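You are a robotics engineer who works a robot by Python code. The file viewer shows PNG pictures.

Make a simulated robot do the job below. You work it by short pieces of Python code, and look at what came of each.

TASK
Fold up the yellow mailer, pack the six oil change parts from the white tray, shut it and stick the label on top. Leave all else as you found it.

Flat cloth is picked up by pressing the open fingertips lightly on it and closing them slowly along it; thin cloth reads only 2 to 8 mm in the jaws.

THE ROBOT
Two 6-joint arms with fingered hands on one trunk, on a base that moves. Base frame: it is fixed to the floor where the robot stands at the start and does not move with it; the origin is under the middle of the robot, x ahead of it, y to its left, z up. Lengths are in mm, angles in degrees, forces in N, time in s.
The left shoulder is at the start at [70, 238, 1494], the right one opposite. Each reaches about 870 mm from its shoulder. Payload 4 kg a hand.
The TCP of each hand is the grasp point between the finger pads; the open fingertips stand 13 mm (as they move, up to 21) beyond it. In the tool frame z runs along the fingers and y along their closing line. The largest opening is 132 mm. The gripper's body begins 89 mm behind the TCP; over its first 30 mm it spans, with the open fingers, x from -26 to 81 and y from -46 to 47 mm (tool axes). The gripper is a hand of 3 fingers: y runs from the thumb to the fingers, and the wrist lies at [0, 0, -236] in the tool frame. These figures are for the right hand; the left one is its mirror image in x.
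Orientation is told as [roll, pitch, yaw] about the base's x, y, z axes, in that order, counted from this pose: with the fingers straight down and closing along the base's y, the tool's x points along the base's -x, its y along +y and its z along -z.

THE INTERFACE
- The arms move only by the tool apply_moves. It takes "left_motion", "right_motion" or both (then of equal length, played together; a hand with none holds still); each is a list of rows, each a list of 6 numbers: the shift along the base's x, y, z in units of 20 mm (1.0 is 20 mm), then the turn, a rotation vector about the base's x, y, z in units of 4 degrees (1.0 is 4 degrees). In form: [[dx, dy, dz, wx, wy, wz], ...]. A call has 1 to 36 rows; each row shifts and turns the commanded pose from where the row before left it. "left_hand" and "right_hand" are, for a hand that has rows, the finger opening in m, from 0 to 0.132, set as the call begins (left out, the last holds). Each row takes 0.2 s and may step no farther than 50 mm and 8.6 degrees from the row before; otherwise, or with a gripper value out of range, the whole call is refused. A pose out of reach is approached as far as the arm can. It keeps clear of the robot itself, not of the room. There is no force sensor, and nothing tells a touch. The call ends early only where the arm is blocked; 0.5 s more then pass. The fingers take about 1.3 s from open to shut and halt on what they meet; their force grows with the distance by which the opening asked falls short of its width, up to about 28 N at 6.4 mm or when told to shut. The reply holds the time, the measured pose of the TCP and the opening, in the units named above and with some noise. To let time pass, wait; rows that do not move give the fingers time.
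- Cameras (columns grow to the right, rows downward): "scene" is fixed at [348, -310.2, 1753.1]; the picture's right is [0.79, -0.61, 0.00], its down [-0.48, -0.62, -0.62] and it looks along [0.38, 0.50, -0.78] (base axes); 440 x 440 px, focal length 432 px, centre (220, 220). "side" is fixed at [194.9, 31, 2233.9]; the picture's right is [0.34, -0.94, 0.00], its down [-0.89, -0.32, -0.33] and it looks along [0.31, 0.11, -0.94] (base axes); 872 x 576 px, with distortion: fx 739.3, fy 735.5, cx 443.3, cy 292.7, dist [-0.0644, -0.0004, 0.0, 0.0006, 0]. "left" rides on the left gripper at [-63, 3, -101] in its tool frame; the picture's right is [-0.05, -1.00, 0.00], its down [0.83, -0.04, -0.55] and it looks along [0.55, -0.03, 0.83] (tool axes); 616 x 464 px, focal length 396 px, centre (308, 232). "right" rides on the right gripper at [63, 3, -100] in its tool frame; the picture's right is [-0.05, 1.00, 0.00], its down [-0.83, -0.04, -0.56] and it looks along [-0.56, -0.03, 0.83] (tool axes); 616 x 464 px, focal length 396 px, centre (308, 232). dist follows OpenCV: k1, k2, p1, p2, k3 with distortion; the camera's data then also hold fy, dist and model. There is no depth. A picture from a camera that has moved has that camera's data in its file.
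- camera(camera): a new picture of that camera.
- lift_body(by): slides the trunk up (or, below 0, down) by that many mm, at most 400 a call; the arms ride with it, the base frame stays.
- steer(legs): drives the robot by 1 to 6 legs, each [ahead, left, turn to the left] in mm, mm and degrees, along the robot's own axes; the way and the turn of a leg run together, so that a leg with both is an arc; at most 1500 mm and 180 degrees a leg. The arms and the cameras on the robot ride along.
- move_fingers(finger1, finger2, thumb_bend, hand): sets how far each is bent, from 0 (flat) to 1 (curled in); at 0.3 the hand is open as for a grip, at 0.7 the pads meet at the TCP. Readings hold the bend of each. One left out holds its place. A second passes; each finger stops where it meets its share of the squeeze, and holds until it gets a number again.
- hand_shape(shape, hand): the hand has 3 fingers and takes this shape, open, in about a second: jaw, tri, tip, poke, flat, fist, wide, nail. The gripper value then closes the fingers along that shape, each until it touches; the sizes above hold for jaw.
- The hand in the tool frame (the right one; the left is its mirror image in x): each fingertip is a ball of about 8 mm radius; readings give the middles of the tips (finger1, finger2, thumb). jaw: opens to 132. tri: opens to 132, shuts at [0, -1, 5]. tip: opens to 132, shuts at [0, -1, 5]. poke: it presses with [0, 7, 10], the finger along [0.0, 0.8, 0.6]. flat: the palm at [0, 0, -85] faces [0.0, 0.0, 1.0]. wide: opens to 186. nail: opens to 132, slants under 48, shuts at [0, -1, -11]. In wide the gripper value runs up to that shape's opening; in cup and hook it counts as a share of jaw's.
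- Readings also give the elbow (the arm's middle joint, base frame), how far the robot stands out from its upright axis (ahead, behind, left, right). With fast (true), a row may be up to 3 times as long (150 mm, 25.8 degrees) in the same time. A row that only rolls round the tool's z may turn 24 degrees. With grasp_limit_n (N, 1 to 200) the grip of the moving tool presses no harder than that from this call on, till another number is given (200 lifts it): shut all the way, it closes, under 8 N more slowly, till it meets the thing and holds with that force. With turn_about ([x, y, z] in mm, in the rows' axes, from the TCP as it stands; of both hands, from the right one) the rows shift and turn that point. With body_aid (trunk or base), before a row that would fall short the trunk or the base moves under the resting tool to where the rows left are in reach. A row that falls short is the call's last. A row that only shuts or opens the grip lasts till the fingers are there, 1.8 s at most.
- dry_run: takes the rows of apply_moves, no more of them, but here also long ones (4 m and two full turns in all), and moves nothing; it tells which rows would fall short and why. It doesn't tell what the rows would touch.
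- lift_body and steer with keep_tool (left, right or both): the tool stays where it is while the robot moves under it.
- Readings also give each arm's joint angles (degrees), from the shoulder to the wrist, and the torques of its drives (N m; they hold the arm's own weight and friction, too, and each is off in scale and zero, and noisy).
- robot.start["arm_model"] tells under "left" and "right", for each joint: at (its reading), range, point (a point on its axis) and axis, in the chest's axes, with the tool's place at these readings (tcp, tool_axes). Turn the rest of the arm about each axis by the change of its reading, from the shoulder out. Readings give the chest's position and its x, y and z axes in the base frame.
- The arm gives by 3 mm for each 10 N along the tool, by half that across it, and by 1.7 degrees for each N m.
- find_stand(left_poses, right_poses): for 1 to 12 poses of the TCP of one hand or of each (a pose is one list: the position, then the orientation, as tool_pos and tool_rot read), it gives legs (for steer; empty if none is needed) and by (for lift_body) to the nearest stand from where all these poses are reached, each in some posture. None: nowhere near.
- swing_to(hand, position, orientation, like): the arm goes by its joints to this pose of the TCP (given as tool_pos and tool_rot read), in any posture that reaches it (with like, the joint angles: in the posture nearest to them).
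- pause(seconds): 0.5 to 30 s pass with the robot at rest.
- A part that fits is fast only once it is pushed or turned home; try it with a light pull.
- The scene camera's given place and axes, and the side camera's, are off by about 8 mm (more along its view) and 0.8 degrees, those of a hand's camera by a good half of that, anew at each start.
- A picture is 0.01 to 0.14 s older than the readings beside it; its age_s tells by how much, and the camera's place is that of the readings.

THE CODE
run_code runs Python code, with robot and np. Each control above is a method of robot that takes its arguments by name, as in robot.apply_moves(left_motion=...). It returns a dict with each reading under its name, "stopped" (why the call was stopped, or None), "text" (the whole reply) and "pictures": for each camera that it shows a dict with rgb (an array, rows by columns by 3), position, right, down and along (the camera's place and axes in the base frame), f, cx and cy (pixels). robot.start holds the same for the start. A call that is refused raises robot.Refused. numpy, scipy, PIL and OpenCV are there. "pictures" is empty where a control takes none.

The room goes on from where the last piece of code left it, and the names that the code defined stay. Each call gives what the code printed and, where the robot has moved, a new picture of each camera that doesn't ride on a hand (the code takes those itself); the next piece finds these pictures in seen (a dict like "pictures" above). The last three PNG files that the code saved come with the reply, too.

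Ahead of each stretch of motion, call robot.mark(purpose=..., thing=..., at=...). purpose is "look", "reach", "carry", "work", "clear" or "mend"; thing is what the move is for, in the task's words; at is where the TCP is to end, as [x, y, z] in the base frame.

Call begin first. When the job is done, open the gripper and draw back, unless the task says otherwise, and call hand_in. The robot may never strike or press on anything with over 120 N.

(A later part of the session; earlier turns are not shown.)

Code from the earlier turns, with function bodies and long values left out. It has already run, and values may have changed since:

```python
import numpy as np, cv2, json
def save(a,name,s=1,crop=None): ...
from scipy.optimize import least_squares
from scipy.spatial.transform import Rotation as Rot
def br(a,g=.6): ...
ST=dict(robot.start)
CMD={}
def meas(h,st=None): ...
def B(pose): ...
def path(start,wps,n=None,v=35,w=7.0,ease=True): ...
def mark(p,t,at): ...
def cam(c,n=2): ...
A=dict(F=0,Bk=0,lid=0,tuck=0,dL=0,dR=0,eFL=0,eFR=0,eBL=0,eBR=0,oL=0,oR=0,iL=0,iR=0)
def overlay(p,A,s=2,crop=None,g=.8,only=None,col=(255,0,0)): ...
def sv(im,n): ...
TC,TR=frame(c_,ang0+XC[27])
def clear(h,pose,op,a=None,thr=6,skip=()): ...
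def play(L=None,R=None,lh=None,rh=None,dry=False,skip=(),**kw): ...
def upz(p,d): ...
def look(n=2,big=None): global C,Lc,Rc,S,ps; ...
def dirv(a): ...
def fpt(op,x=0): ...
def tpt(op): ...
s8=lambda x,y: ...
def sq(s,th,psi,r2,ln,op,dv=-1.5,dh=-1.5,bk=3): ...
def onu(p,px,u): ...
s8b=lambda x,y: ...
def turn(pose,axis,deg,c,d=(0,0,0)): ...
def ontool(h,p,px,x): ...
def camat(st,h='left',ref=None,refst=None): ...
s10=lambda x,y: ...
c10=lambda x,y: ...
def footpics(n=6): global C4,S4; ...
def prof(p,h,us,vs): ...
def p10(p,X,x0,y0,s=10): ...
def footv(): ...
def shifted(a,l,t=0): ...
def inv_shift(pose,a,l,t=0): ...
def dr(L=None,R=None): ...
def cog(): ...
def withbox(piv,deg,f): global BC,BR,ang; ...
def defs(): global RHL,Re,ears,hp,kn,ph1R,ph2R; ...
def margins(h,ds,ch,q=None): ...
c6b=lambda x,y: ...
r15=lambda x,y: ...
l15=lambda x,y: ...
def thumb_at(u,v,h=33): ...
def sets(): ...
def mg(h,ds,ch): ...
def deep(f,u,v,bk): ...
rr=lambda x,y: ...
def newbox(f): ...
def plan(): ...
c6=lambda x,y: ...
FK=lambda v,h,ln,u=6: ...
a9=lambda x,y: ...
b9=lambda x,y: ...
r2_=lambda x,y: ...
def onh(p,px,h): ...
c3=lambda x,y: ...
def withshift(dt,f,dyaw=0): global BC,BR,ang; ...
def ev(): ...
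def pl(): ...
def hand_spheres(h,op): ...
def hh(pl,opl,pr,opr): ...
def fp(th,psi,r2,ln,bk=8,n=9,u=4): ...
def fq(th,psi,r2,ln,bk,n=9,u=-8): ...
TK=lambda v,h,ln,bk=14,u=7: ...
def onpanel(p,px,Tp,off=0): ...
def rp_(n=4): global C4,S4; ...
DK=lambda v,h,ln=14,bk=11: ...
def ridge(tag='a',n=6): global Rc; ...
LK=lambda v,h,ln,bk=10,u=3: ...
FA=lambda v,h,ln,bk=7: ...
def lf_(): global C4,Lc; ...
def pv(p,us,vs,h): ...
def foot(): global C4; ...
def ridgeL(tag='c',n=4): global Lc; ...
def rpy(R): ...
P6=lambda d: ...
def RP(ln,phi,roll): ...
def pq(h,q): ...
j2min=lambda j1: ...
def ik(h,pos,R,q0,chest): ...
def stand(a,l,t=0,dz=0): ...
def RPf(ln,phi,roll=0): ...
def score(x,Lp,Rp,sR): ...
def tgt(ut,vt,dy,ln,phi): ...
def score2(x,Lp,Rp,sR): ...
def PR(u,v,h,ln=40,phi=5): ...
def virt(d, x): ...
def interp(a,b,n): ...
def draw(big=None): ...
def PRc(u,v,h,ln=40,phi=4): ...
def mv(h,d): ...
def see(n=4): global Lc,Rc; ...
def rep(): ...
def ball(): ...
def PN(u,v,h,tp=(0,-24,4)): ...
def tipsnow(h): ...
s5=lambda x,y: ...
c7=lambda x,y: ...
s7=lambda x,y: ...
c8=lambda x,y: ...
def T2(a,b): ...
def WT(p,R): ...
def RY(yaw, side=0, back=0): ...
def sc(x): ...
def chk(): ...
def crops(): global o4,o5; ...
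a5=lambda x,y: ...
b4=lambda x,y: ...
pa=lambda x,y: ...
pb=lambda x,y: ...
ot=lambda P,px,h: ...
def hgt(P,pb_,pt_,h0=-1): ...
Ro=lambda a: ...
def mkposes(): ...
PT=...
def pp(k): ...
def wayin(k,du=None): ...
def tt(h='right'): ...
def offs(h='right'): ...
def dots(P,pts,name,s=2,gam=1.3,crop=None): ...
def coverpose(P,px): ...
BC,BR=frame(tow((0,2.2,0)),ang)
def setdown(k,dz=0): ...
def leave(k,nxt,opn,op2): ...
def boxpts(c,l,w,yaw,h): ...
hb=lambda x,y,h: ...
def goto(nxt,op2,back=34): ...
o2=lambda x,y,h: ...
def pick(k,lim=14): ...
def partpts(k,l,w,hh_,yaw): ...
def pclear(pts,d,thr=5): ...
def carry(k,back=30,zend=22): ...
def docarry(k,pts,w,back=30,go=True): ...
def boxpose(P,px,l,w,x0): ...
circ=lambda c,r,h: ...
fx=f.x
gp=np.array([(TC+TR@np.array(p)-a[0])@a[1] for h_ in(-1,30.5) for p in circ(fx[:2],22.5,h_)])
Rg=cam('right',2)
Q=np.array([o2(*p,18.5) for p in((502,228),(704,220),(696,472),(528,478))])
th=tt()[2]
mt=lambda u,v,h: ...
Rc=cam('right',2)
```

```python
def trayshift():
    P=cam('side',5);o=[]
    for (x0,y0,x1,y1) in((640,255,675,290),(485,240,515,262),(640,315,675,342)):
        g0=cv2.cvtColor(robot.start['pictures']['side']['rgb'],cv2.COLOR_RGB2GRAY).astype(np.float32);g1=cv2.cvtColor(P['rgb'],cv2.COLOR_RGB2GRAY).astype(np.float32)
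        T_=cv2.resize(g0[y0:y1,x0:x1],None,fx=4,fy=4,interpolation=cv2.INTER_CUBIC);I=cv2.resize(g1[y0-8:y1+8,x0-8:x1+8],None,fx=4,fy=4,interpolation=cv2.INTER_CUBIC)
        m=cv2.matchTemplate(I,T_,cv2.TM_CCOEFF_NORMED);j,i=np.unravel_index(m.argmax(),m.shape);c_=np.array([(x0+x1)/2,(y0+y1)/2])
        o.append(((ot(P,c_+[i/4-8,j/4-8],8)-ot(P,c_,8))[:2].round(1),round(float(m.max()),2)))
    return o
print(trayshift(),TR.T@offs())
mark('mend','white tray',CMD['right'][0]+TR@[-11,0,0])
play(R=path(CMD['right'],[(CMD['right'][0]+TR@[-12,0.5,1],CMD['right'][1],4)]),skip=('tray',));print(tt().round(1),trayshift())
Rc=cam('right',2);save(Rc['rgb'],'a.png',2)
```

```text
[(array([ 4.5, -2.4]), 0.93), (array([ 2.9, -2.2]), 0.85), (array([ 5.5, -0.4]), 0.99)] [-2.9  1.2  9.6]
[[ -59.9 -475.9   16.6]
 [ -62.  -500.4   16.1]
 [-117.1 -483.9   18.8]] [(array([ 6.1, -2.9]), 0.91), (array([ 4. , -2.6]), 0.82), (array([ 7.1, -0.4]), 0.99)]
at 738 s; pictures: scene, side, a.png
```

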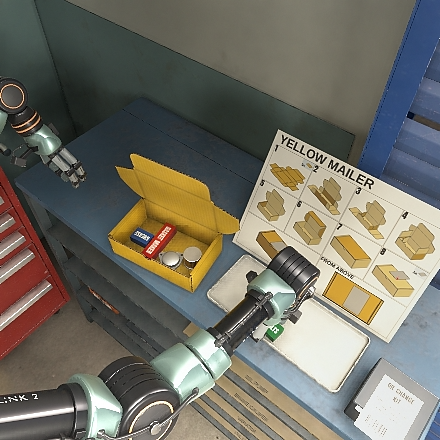

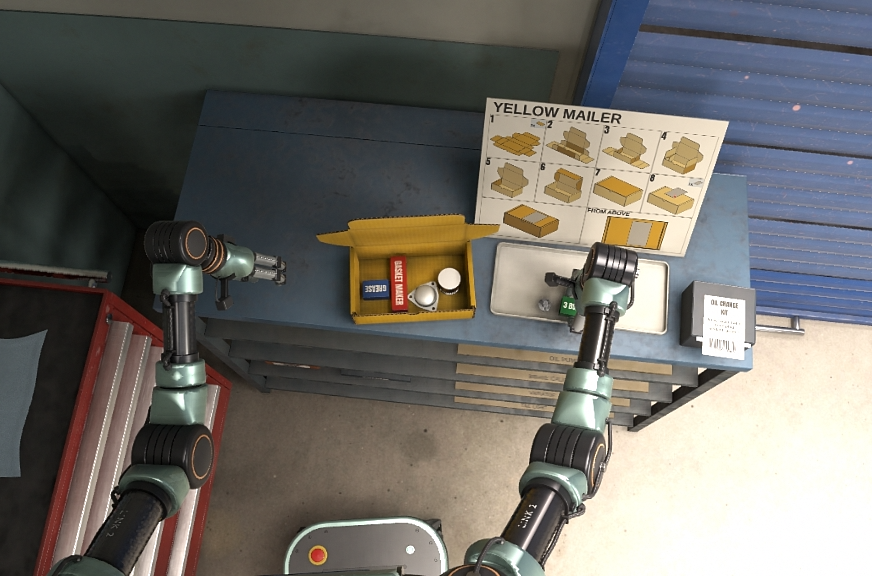

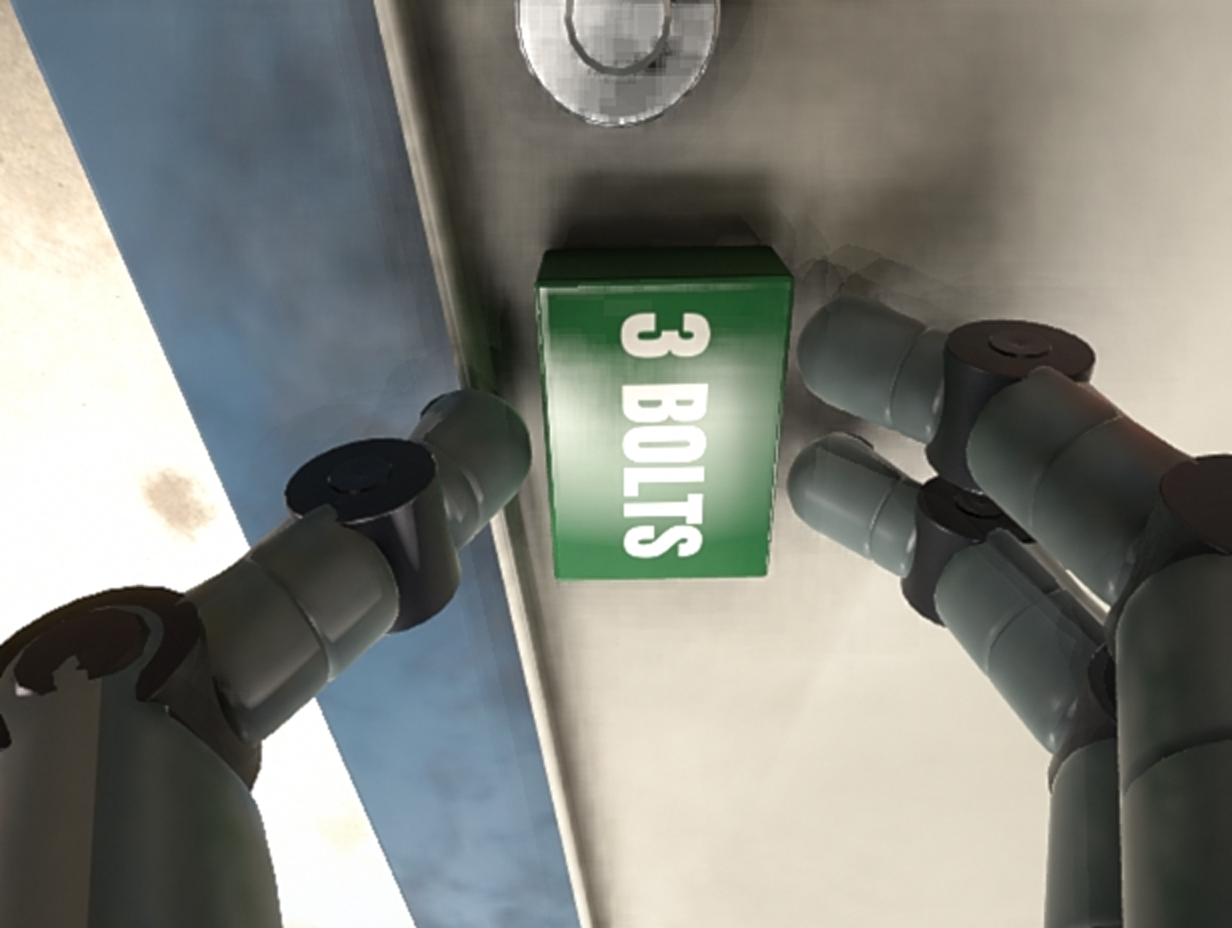

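```python
print(TR.T@offs())
mark('reach','3 bolts',CMD['right'][0]+TR@[16,0,4])
g=CMD['right'];m2=lambda u,h:(g[0]+TR@[u,0,h],g[1])
play(R=path(g,[(*m2(2,12),6),(*m2(17,12),5)]),skip=('tray',));print(tt().round(1),TR.T@offs(),trayshift())
Rc=cam('right',2);save(Rc['rgb'],'a.png',2)
```

```text
[3.2 0.9 7.9]
[[ -44.7 -477.    21.3]
 [ -46.7 -501.6   20.8]
 [-108.6 -484.5   22.7]] [ 1.5 -0.2  0.6] [(array([ 7.7, -2.9]), 0.89), (array([ 5.7, -3. ]), 0.8), (array([ 8.6, -0.4]), 0.99)]
at 740 s; pictures: scene, side, a.png
```

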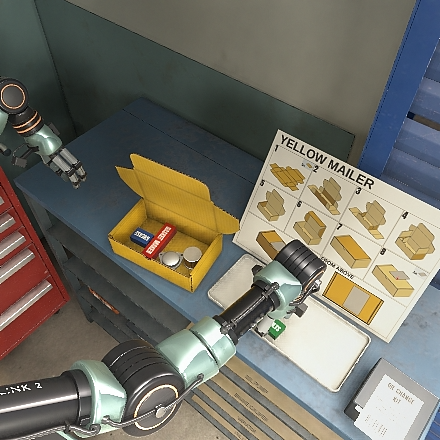

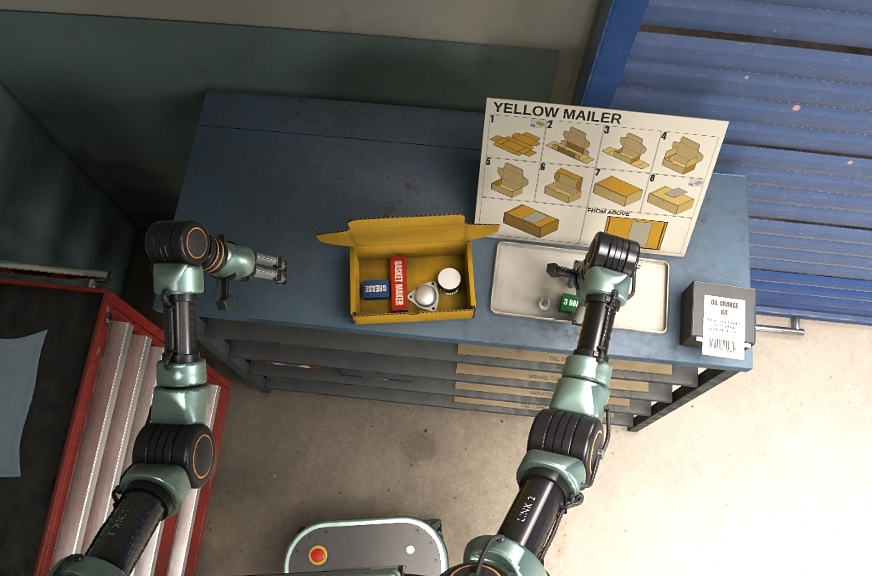

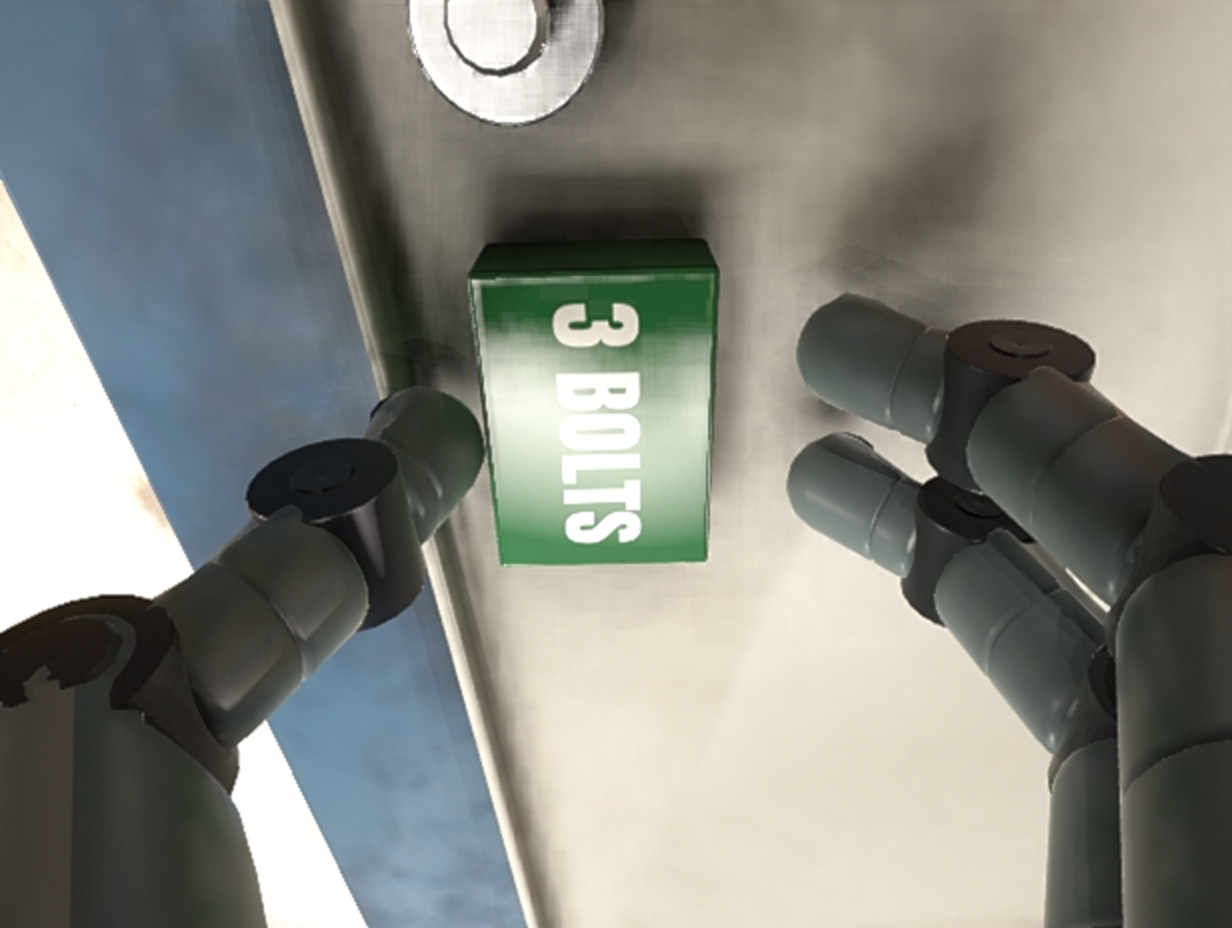

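```python
g=(CMD['right'][0]+TR@[3,0,-10],CMD['right'][1])
play(R=path(CMD['right'],[(*g,5)]),skip=('tray',));print('at',tt().round(1),TR.T@offs())
play(R=[g],rh=0,grasp_limit_n=14,skip=('tray',));print('grip',ST['right_width'],tt().round(1))
mark('carry','3 bolts',pp('bolts')[1][0])
play(R=path(g,[(g[0]+TR@[0,0,28],g[1],10)]),skip=('tray',));print(ST['right_width'],ST['right_fingertips'],tt().round(1))
Rc=cam('right',2);save(Rc['rgb'],'a.png',2);save(cam('side',4)['rgb'],'b.png',7,(340,240,490,330))
```

```text
at [[ -40.4 -476.9   11.5]
 [ -42.5 -501.4   11. ]
 [-104.3 -484.5   12.9]] [ 2.7 -0.1  0.8]
grip 31.7 [[ -47.8 -476.2   11.5]
 [ -48.6 -500.3   11.6]
 [ -97.2 -484.7   12.1]]
29.7 [[12.7, 23.5, 5.3], [-12.4, 22.8, 5.3], [-0.1, -22.9, 4.6]] [[ -49.  -475.    41.6]
 [ -51.5 -499.9   39.5]
 [ -96.2 -484.5   40.8]]
at 743 s; pictures: scene, side, a.png, b.png
```

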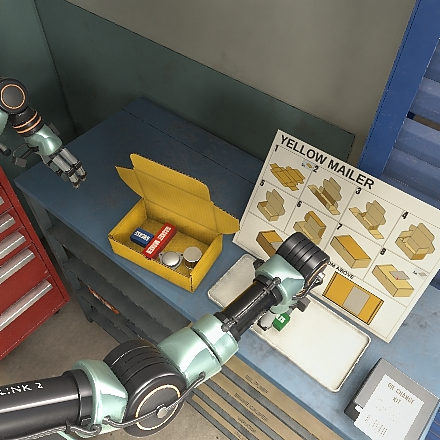

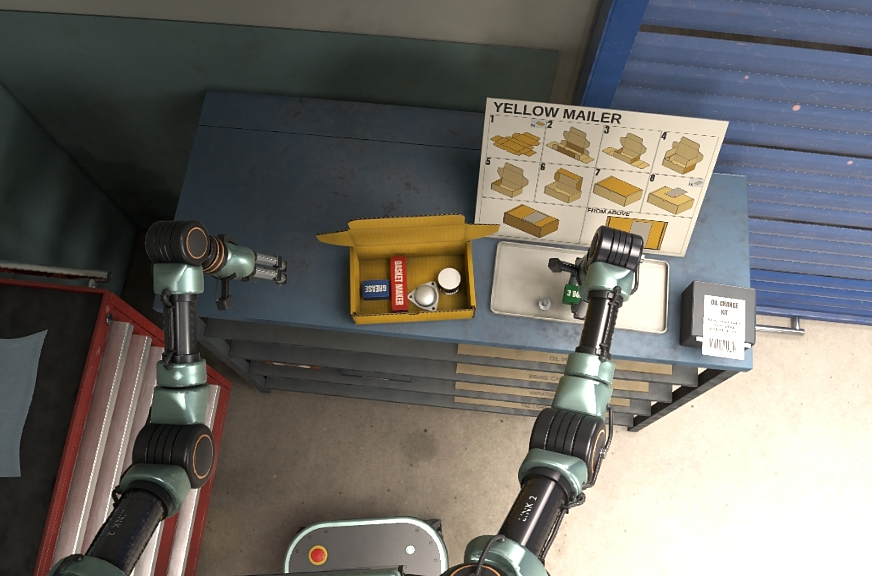

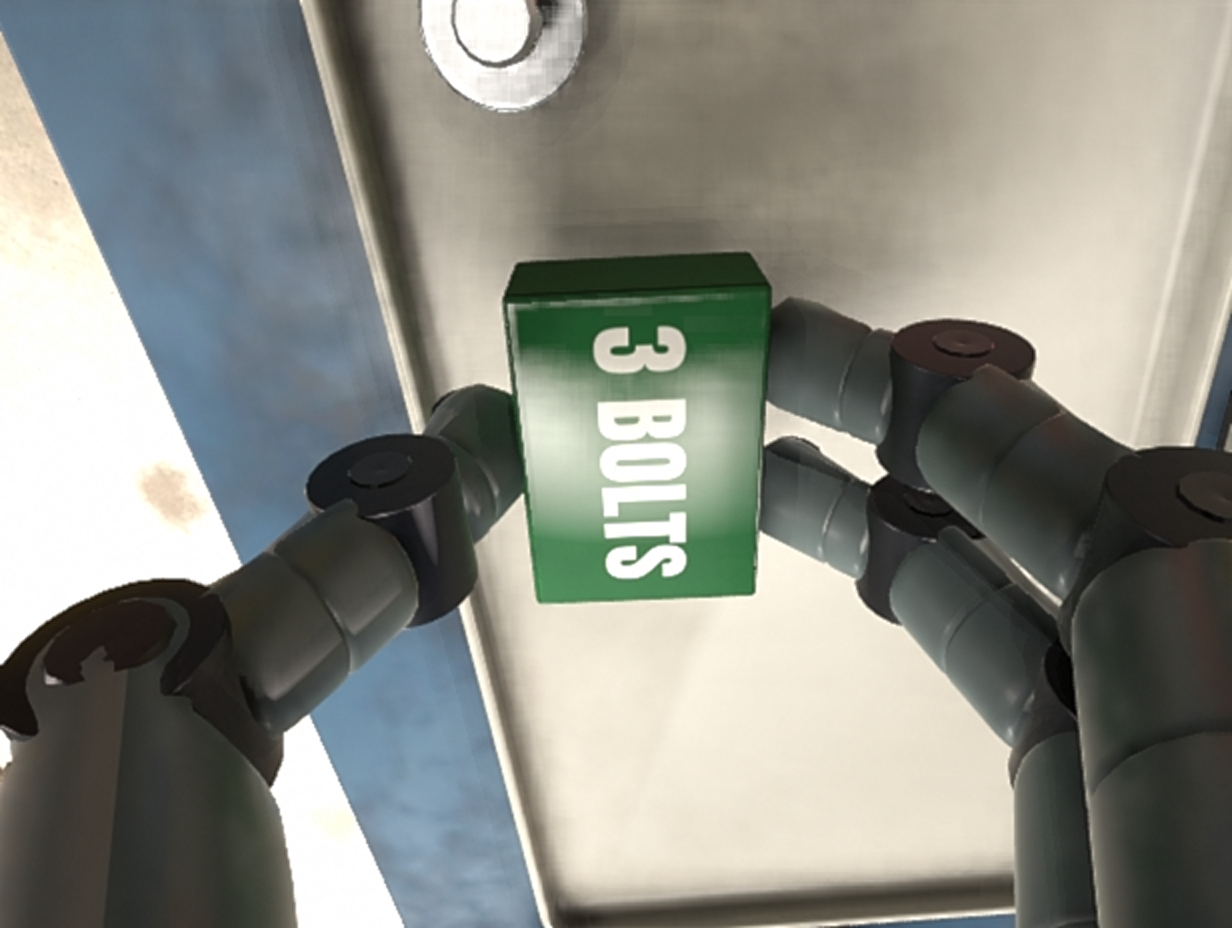

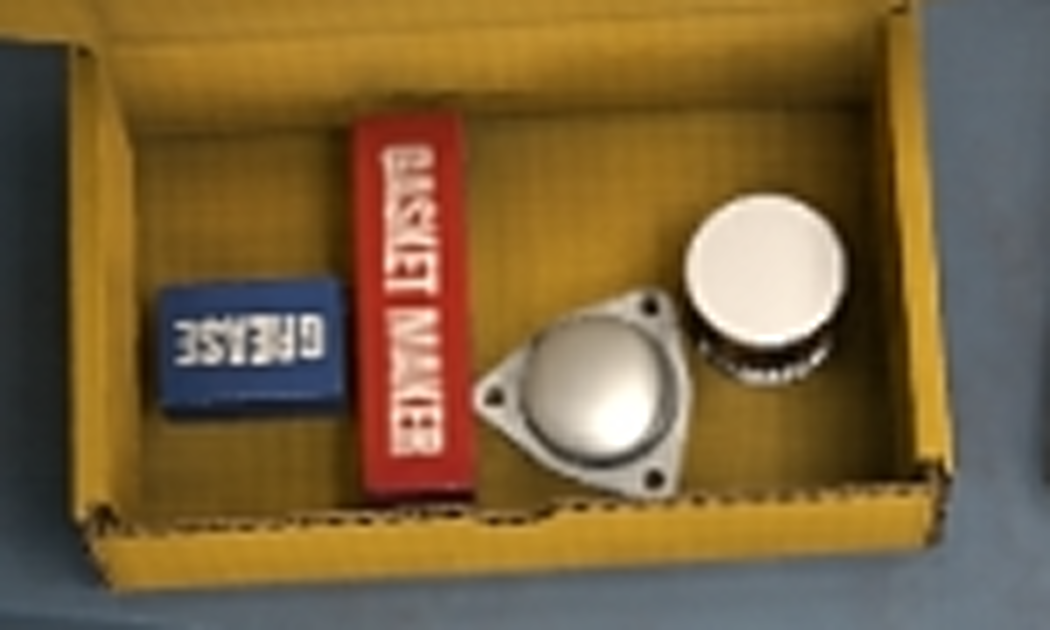

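```python
S4=cam('side',4);Q=np.array([onh(S4,(340+x/7-.5,240+y/7-.5),19.5) for x,y in((160,290),(340,278),(345,395),(165,407))]);print(Q.round(1),Q.mean(0))
pc,pr,e=boxpose(Rc,np.array([(504,297),(771,285),(755,594),(537,603)])/2-.25,49.8,34.6,(-73,-486,47));print(pc,pr,e)
m=meas('right');Rb_=Rot.from_rotvec(np.radians(pr)).as_matrix()
gp=np.array([(TC+TR@(pc+Rb_@[i*17.3,j*24.9,k])-m[0])@m[1] for i in(-1,1) for j in(-1,0,1) for k in(0,-19.5)])
PT['bolts']=((-94,-485,18),(-4,-5,1),(Q.mean(0)[0],Q.mean(0)[1],33),(0,-7,4),33.5)
a,c=pp('bolts');X=gp@B(c)[1].T+B(c)[0];print(X.min(0),X.max(0),X.mean(0));print([clear('right',d,42,thr=6) for d in wayin('bolts')])
docarry('bolts',gp,32,back=10)
Rc=cam('right',2);sv(overlay(Rc,A,2),'a.png')
```

```text
[[ 13.1  93.7  19.5]
 [ 13.5  44.2  19.5]
 [-20.7  44.1  19.5]
 [-21.1  93.2  19.5]] [-3.8 68.8 19.5]
[ -72.8 -488.1   45.6] [-0.3  0.3 -5.2] [-0.1 -0.1  0.   0.  -0.2  0.   0.2  0.1]
[-21.3  41.3  16.2] [15.6 92.6 39.2] [-2.8 66.9 27.7]
[['tuck:wrist 5'], [], [], [], []]
15 [] 2.7
29.6 [[ 17.   79.6  57.6]
 [ 16.1  54.7  54.5]
 [-29.4  67.6  53.4]] [1.2 0.9 2.2]
at 746 s; pictures: scene, side, a.png
```

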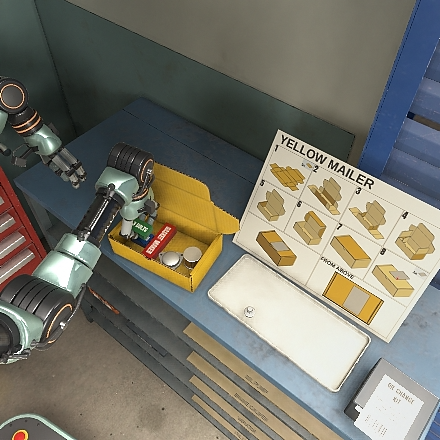

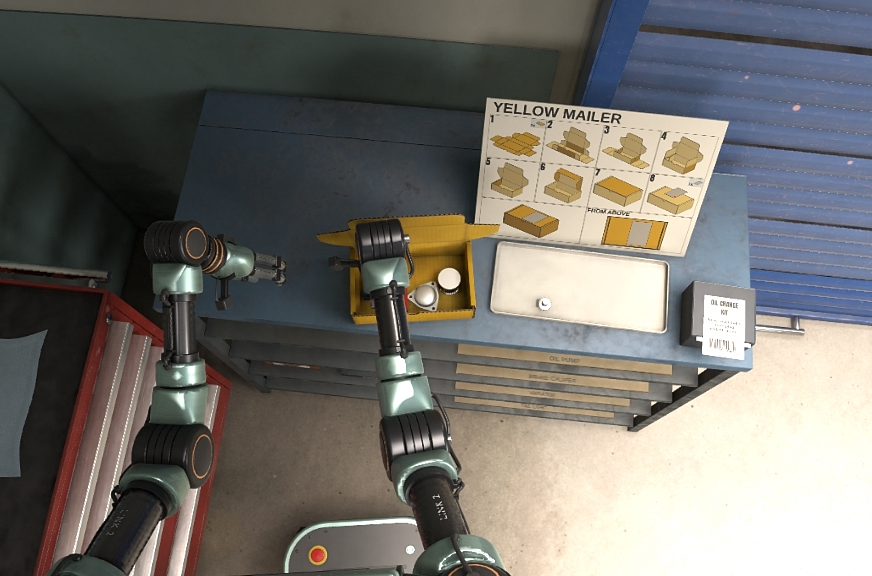

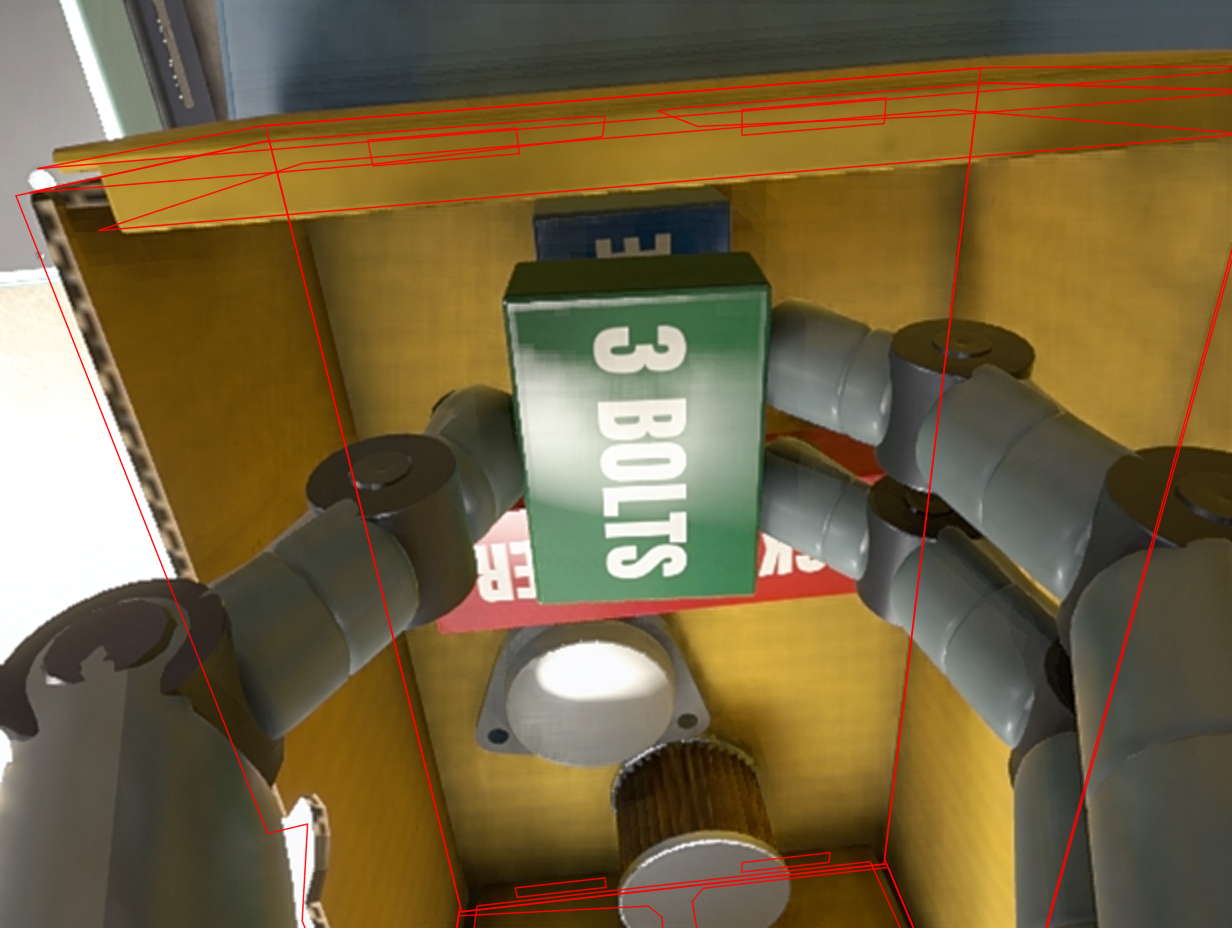

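```python
print('grease top',hb(535,216,19.5),hb(730,203,19.5))
PT['bolts']=((-94,-485,18),(-4,-5,1),(-4.5,70,34.5),(0,-7,4),33.5)
setdown('bolts',0)
g=CMD['right'];mark('clear','3 bolts',g[0]+BR@[-14,-10,72])
Rr=[g]*2+path(g,[(g[0]+BR@[-1.5,-1,14],g[1],8),(g[0]+BR@[-7,-5,40],g[1],22),(g[0]+BR@[-15,-14,70],g[1],30)]);print([clear('right',d,44,thr=3) for d in Rr])
play(R=Rr,rh=44)
Rg=cam('right',2);sv(overlay(Rg,A,1),'b.png')
P=cam('side',4);save(P['rgb'],'c.png',10,(525,290,565,320))
print(ot(P,(544.3,303.6),7))
```

```text
grease top [-18.8  95.9  19.5] [15.1 95.3 19.5]
down [[ 19.   82.2  34. ]
 [ 18.1  57.3  30.9]
 [-27.4  70.2  29.8]] [ 1.   0.8 -0.8]
[[], [], [], [], [], [], [], []]
[ -85.5 -430.2    7. ]
at 751 s; pictures: scene, side, b.png, c.png
```

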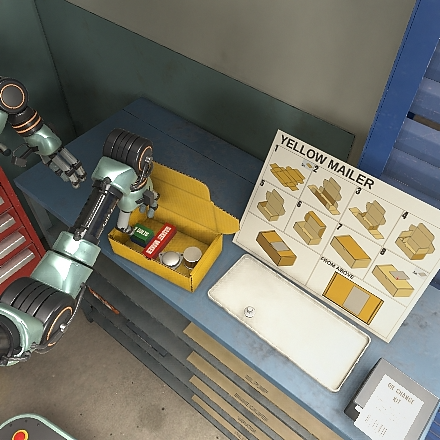

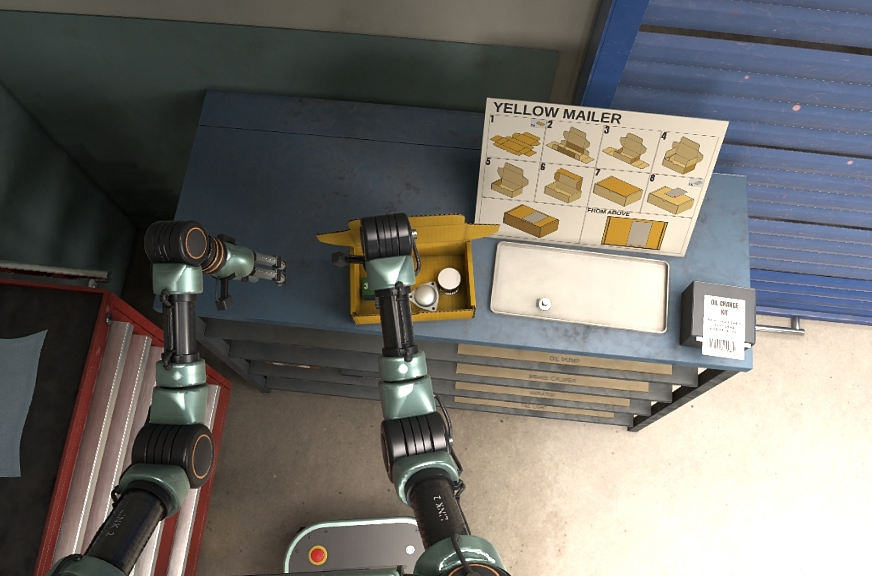

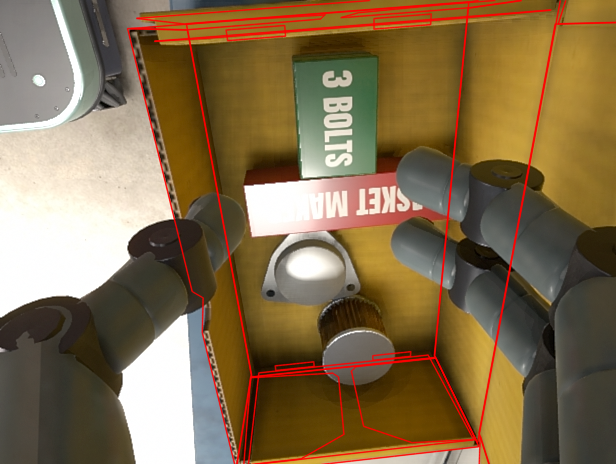

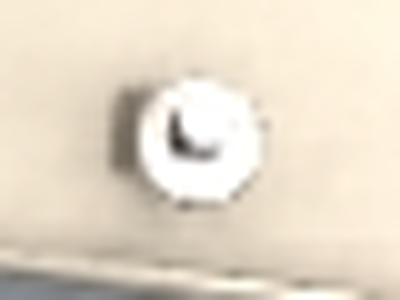

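```python
PT['plug']=((-86,-431,8.5),(80,0,1),(32,-23,11),(90,0,13),25)
goto('plug',38,back=14);Rc=cam('right',3)
dots(Rc,circ((-86,-431),12.5,7),'a.png',gam=1)
```

```text
[]
[[ -95.9 -402.5   40.5]
 [ -71.2 -407.2   41.1]
 [ -92.5 -458.9   42.4]] [ 0.2 -0.2  2.8]
at 754 s; pictures: scene, side, a.png
```

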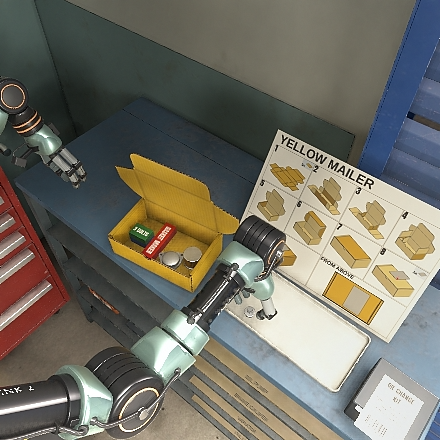

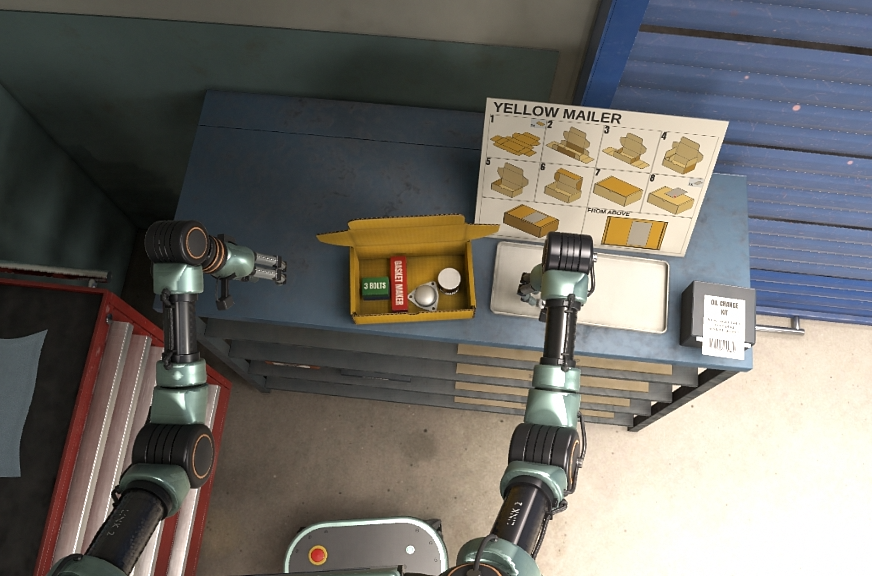

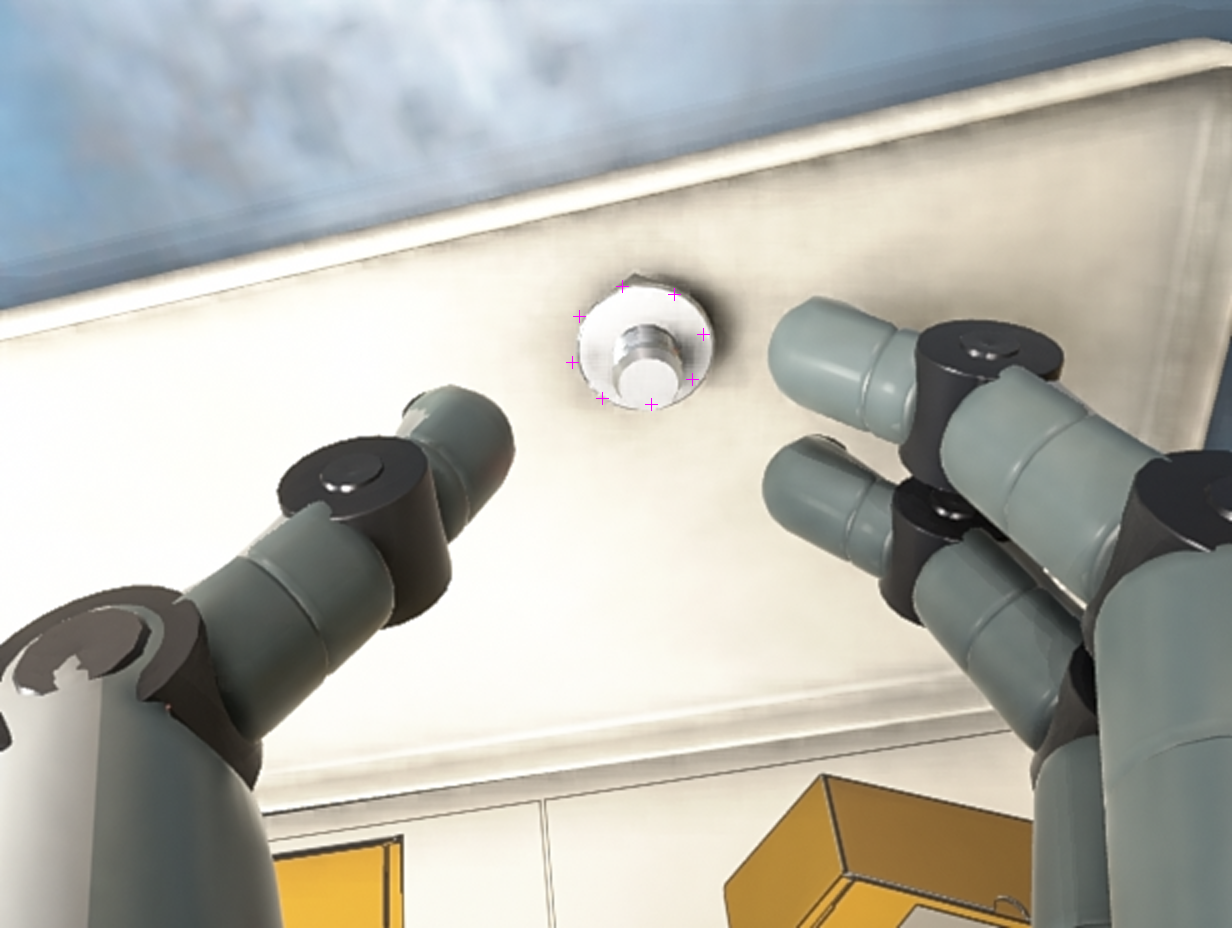

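```python
Q=np.array([o2(*p,7) for p in((578,350),(714,340),(645,281),(650,409))]);print(Q.mean(0).round(1))
pc=Q.mean(0);PT['plug']=((pc[0]-.4,pc[1]-2,8.8),(80,0,1),(32,-25,11),(90,0,13),25)
a,c=pp('plug');g=(a[0]-offs()*[1,1,.8],a[1])
play(R=path(CMD['right'],[(*upz(g,6),12),(*g,4)]),skip=('tray',));print('at',tt().round(1),TR.T@offs())
play(R=[g],rh=0,grasp_limit_n=10,skip=('tray',));print('grip',ST['right_width'],tt().round(1))
mark('carry','drain plug',c[0])
play(R=path(g,[(g[0]+TR@[0,0,22],g[1],8)]),skip=('tray',));print(ST['right_width'],ST['right_fingertips'],tt().round(1))
Rc=cam('right',2);save(Rc['rgb'],'a.png',2)
```

```text
[ -85.9 -429.2    7. ]
at [[ -91.9 -403.3   10.8]
 [ -67.5 -406.1   11.3]
 [ -88.4 -458.    12.6]] [1.6 0.6 5. ]
grip 26.5 [[ -93.1 -410.    10.1]
 [ -69.3 -414.2   10.8]
 [ -88.4 -454.8   11. ]]
16.6 [[11.8, 17.2, 5.1], [-12.2, 14.1, 5.1], [0.1, -17.9, 4.3]] [[ -94.9 -411.6   27.6]
 [ -71.8 -418.8   28. ]
 [ -89.5 -448.2   28.5]]
at 758 s; pictures: scene, side, a.png
```

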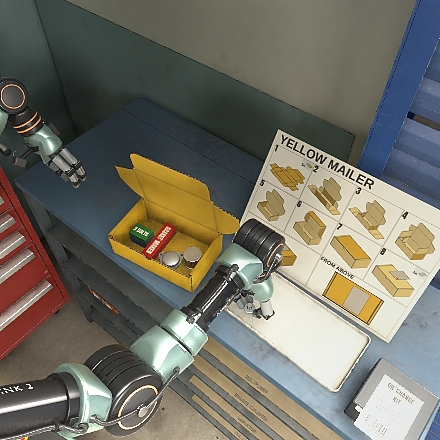

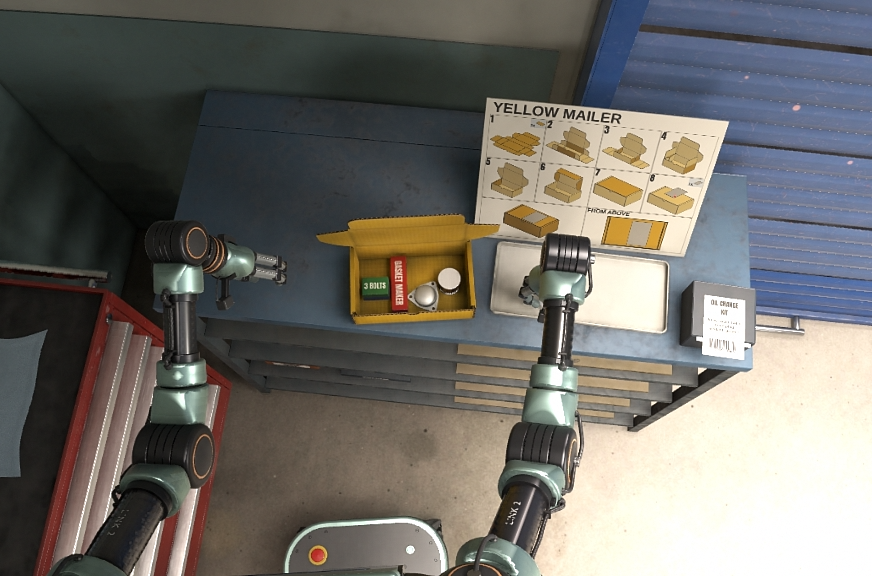

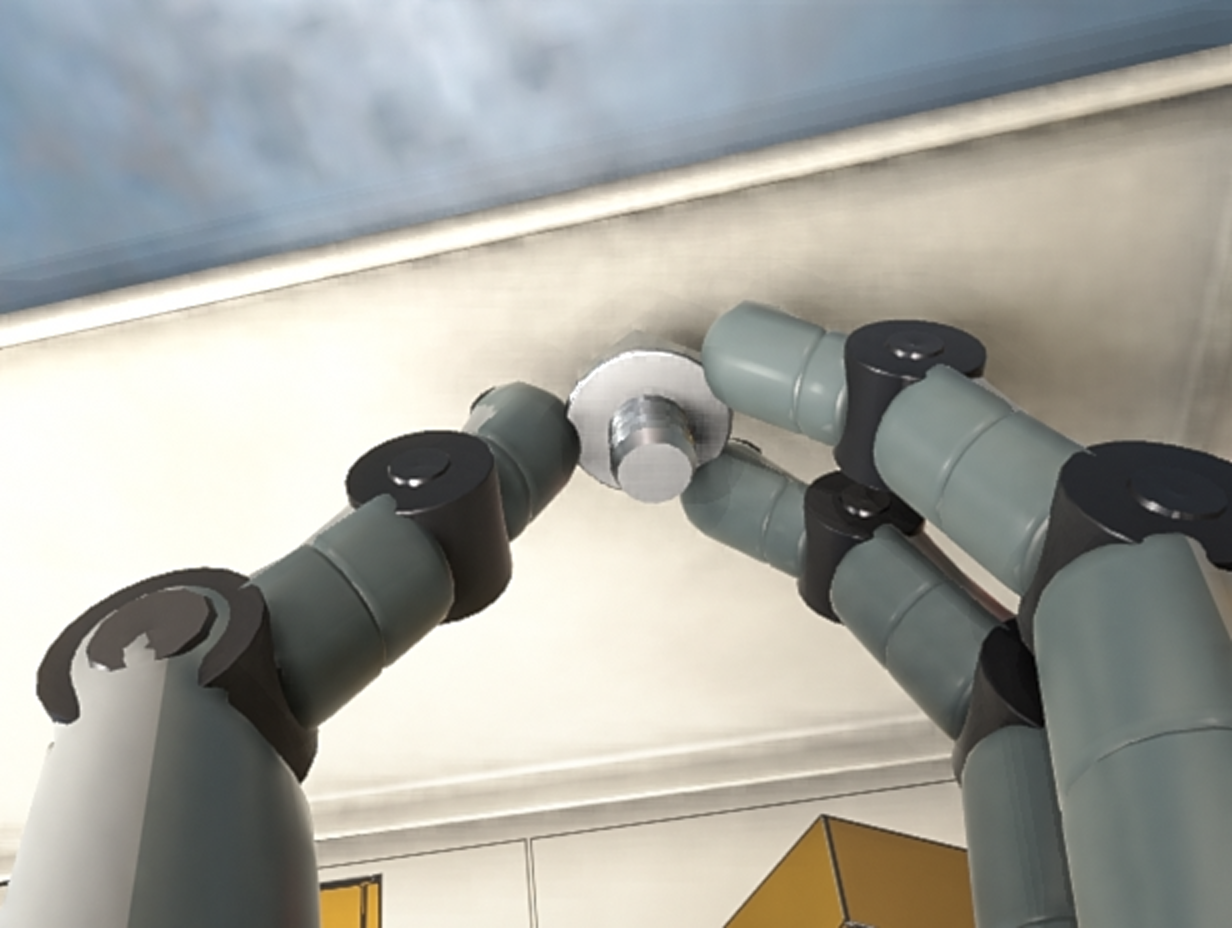

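```python
for h in(7,20,23,26):
    Q=np.array([o2(*p,h) for p in((567,415),(600,366),(650,349),(700,362),(731,415),(720,452),(590,470))]);f=least_squares(lambda x:np.linalg.norm(Q[:,:2]-x[:2],axis=1)-x[2],[-86,-430,12]);print(h,f.x.round(1))
R2=cam('right',2);print(np.abs(R2['rgb'].astype(float)-Rc['rgb'])[160:260,270:380].mean(),tipsnow('right'))
```

```text
7 [ -74.7 -428.3   14.7]
20 [ -82.7 -427.2   13.1]
23 [ -84.5 -426.9   12.7]
26 [ -86.4 -426.7   12.4]
2.3773030303030303 [[ 11.3  17.8   4.5]
 [-12.6  15.3   3.9]
 [ -0.6 -17.    2.6]]
at 758 s; pictures: scene, side
```

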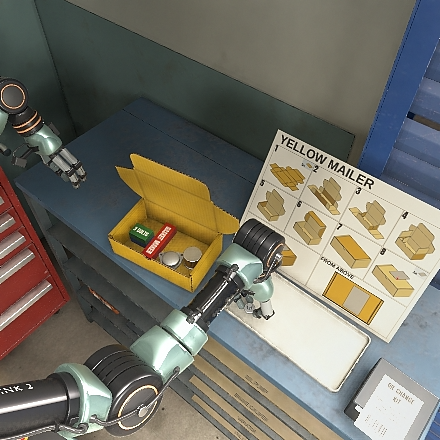

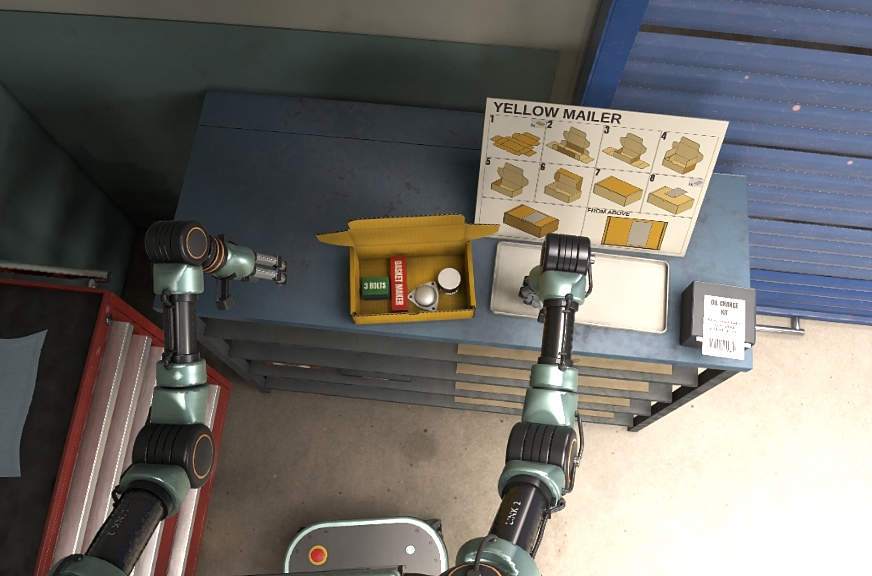

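```python
PT['plug']=((pc[0]-.4,pc[1]-2,8.8),(80,0,1),(31,-24,13.8),(90,0,13),25)
a,c=pp('plug');gp=np.array([(TC+TR@np.array(p)-meas('right')[0])@meas('right')[1] for h_ in(16.5,24.5) for p in circ((-85.5,-426.8),12.5,h_)])
print([clear('right',d,32,thr=4) for d in wayin('plug')])
docarry('plug',gp,18,back=12)
Rc=cam('right',2);sv(overlay(Rc,A,2),'a.png')
```

```text
[['base:Atip 3'], [], [], [], []]
13 [] 6.4
16.0 [[ 14.8  -6.3  31.3]
 [ 38.2 -11.7  37.3]
 [ 25.9 -41.4  34.8]] [0.7 0.5 0.8]
at 761 s; pictures: scene, side, a.png
```

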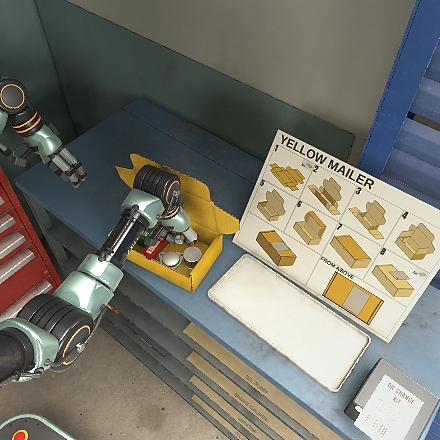

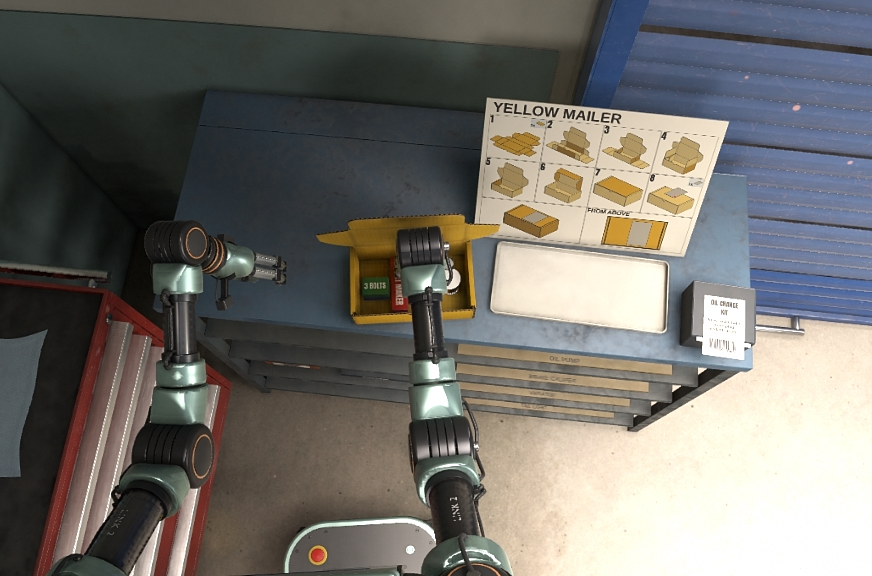

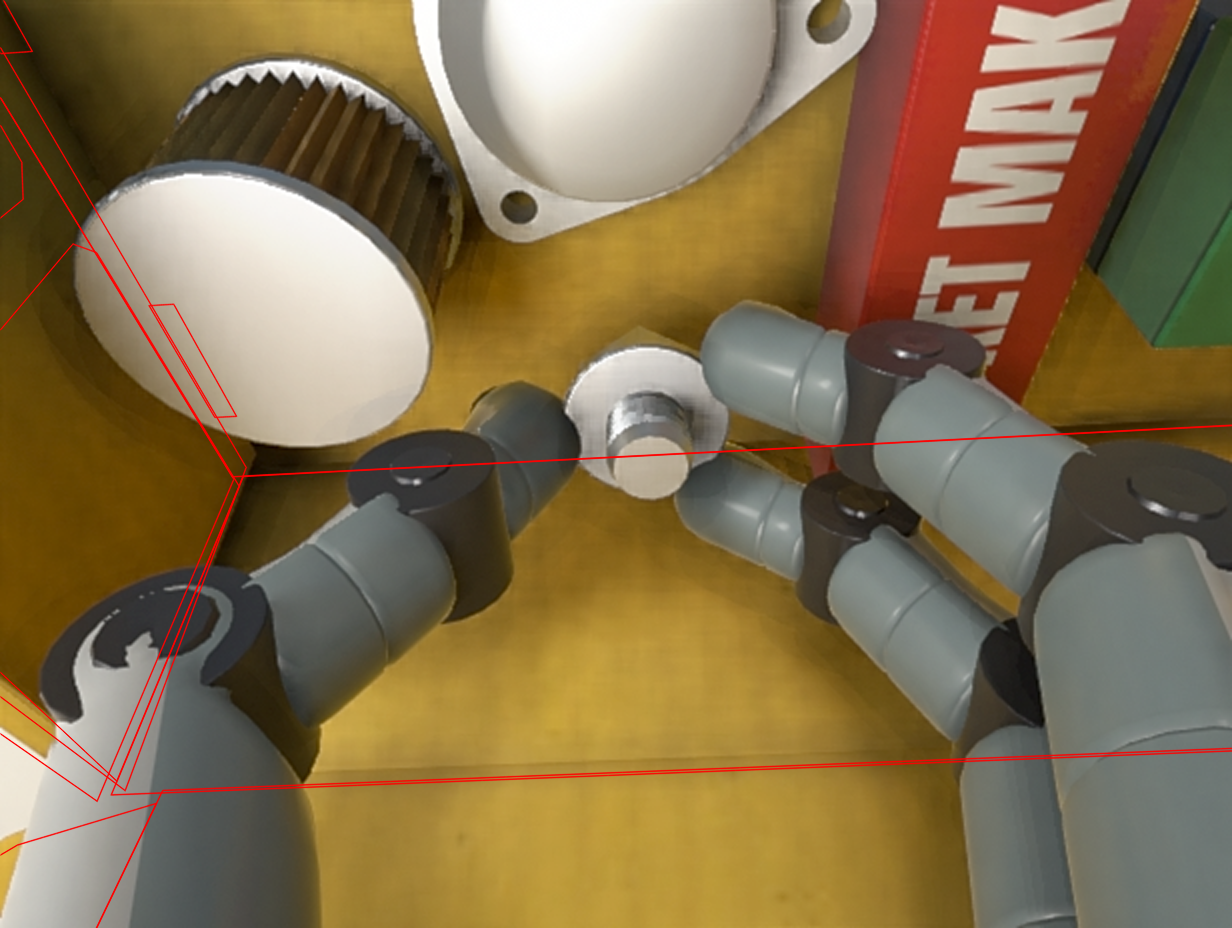

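```python
setdown('plug',0)
leave('plug',None,30,0)
look(3);save(br(Rc['rgb'],.9),'c.png',2)
```

```text
down [[ 18.5  -8.   17.8]
 [ 42.4 -11.2  23.3]
 [ 30.8 -42.3  20.2]] [0.6 0.1 7.2]
at 765 s; pictures: scene, side, a.png, b.png, c.png
```

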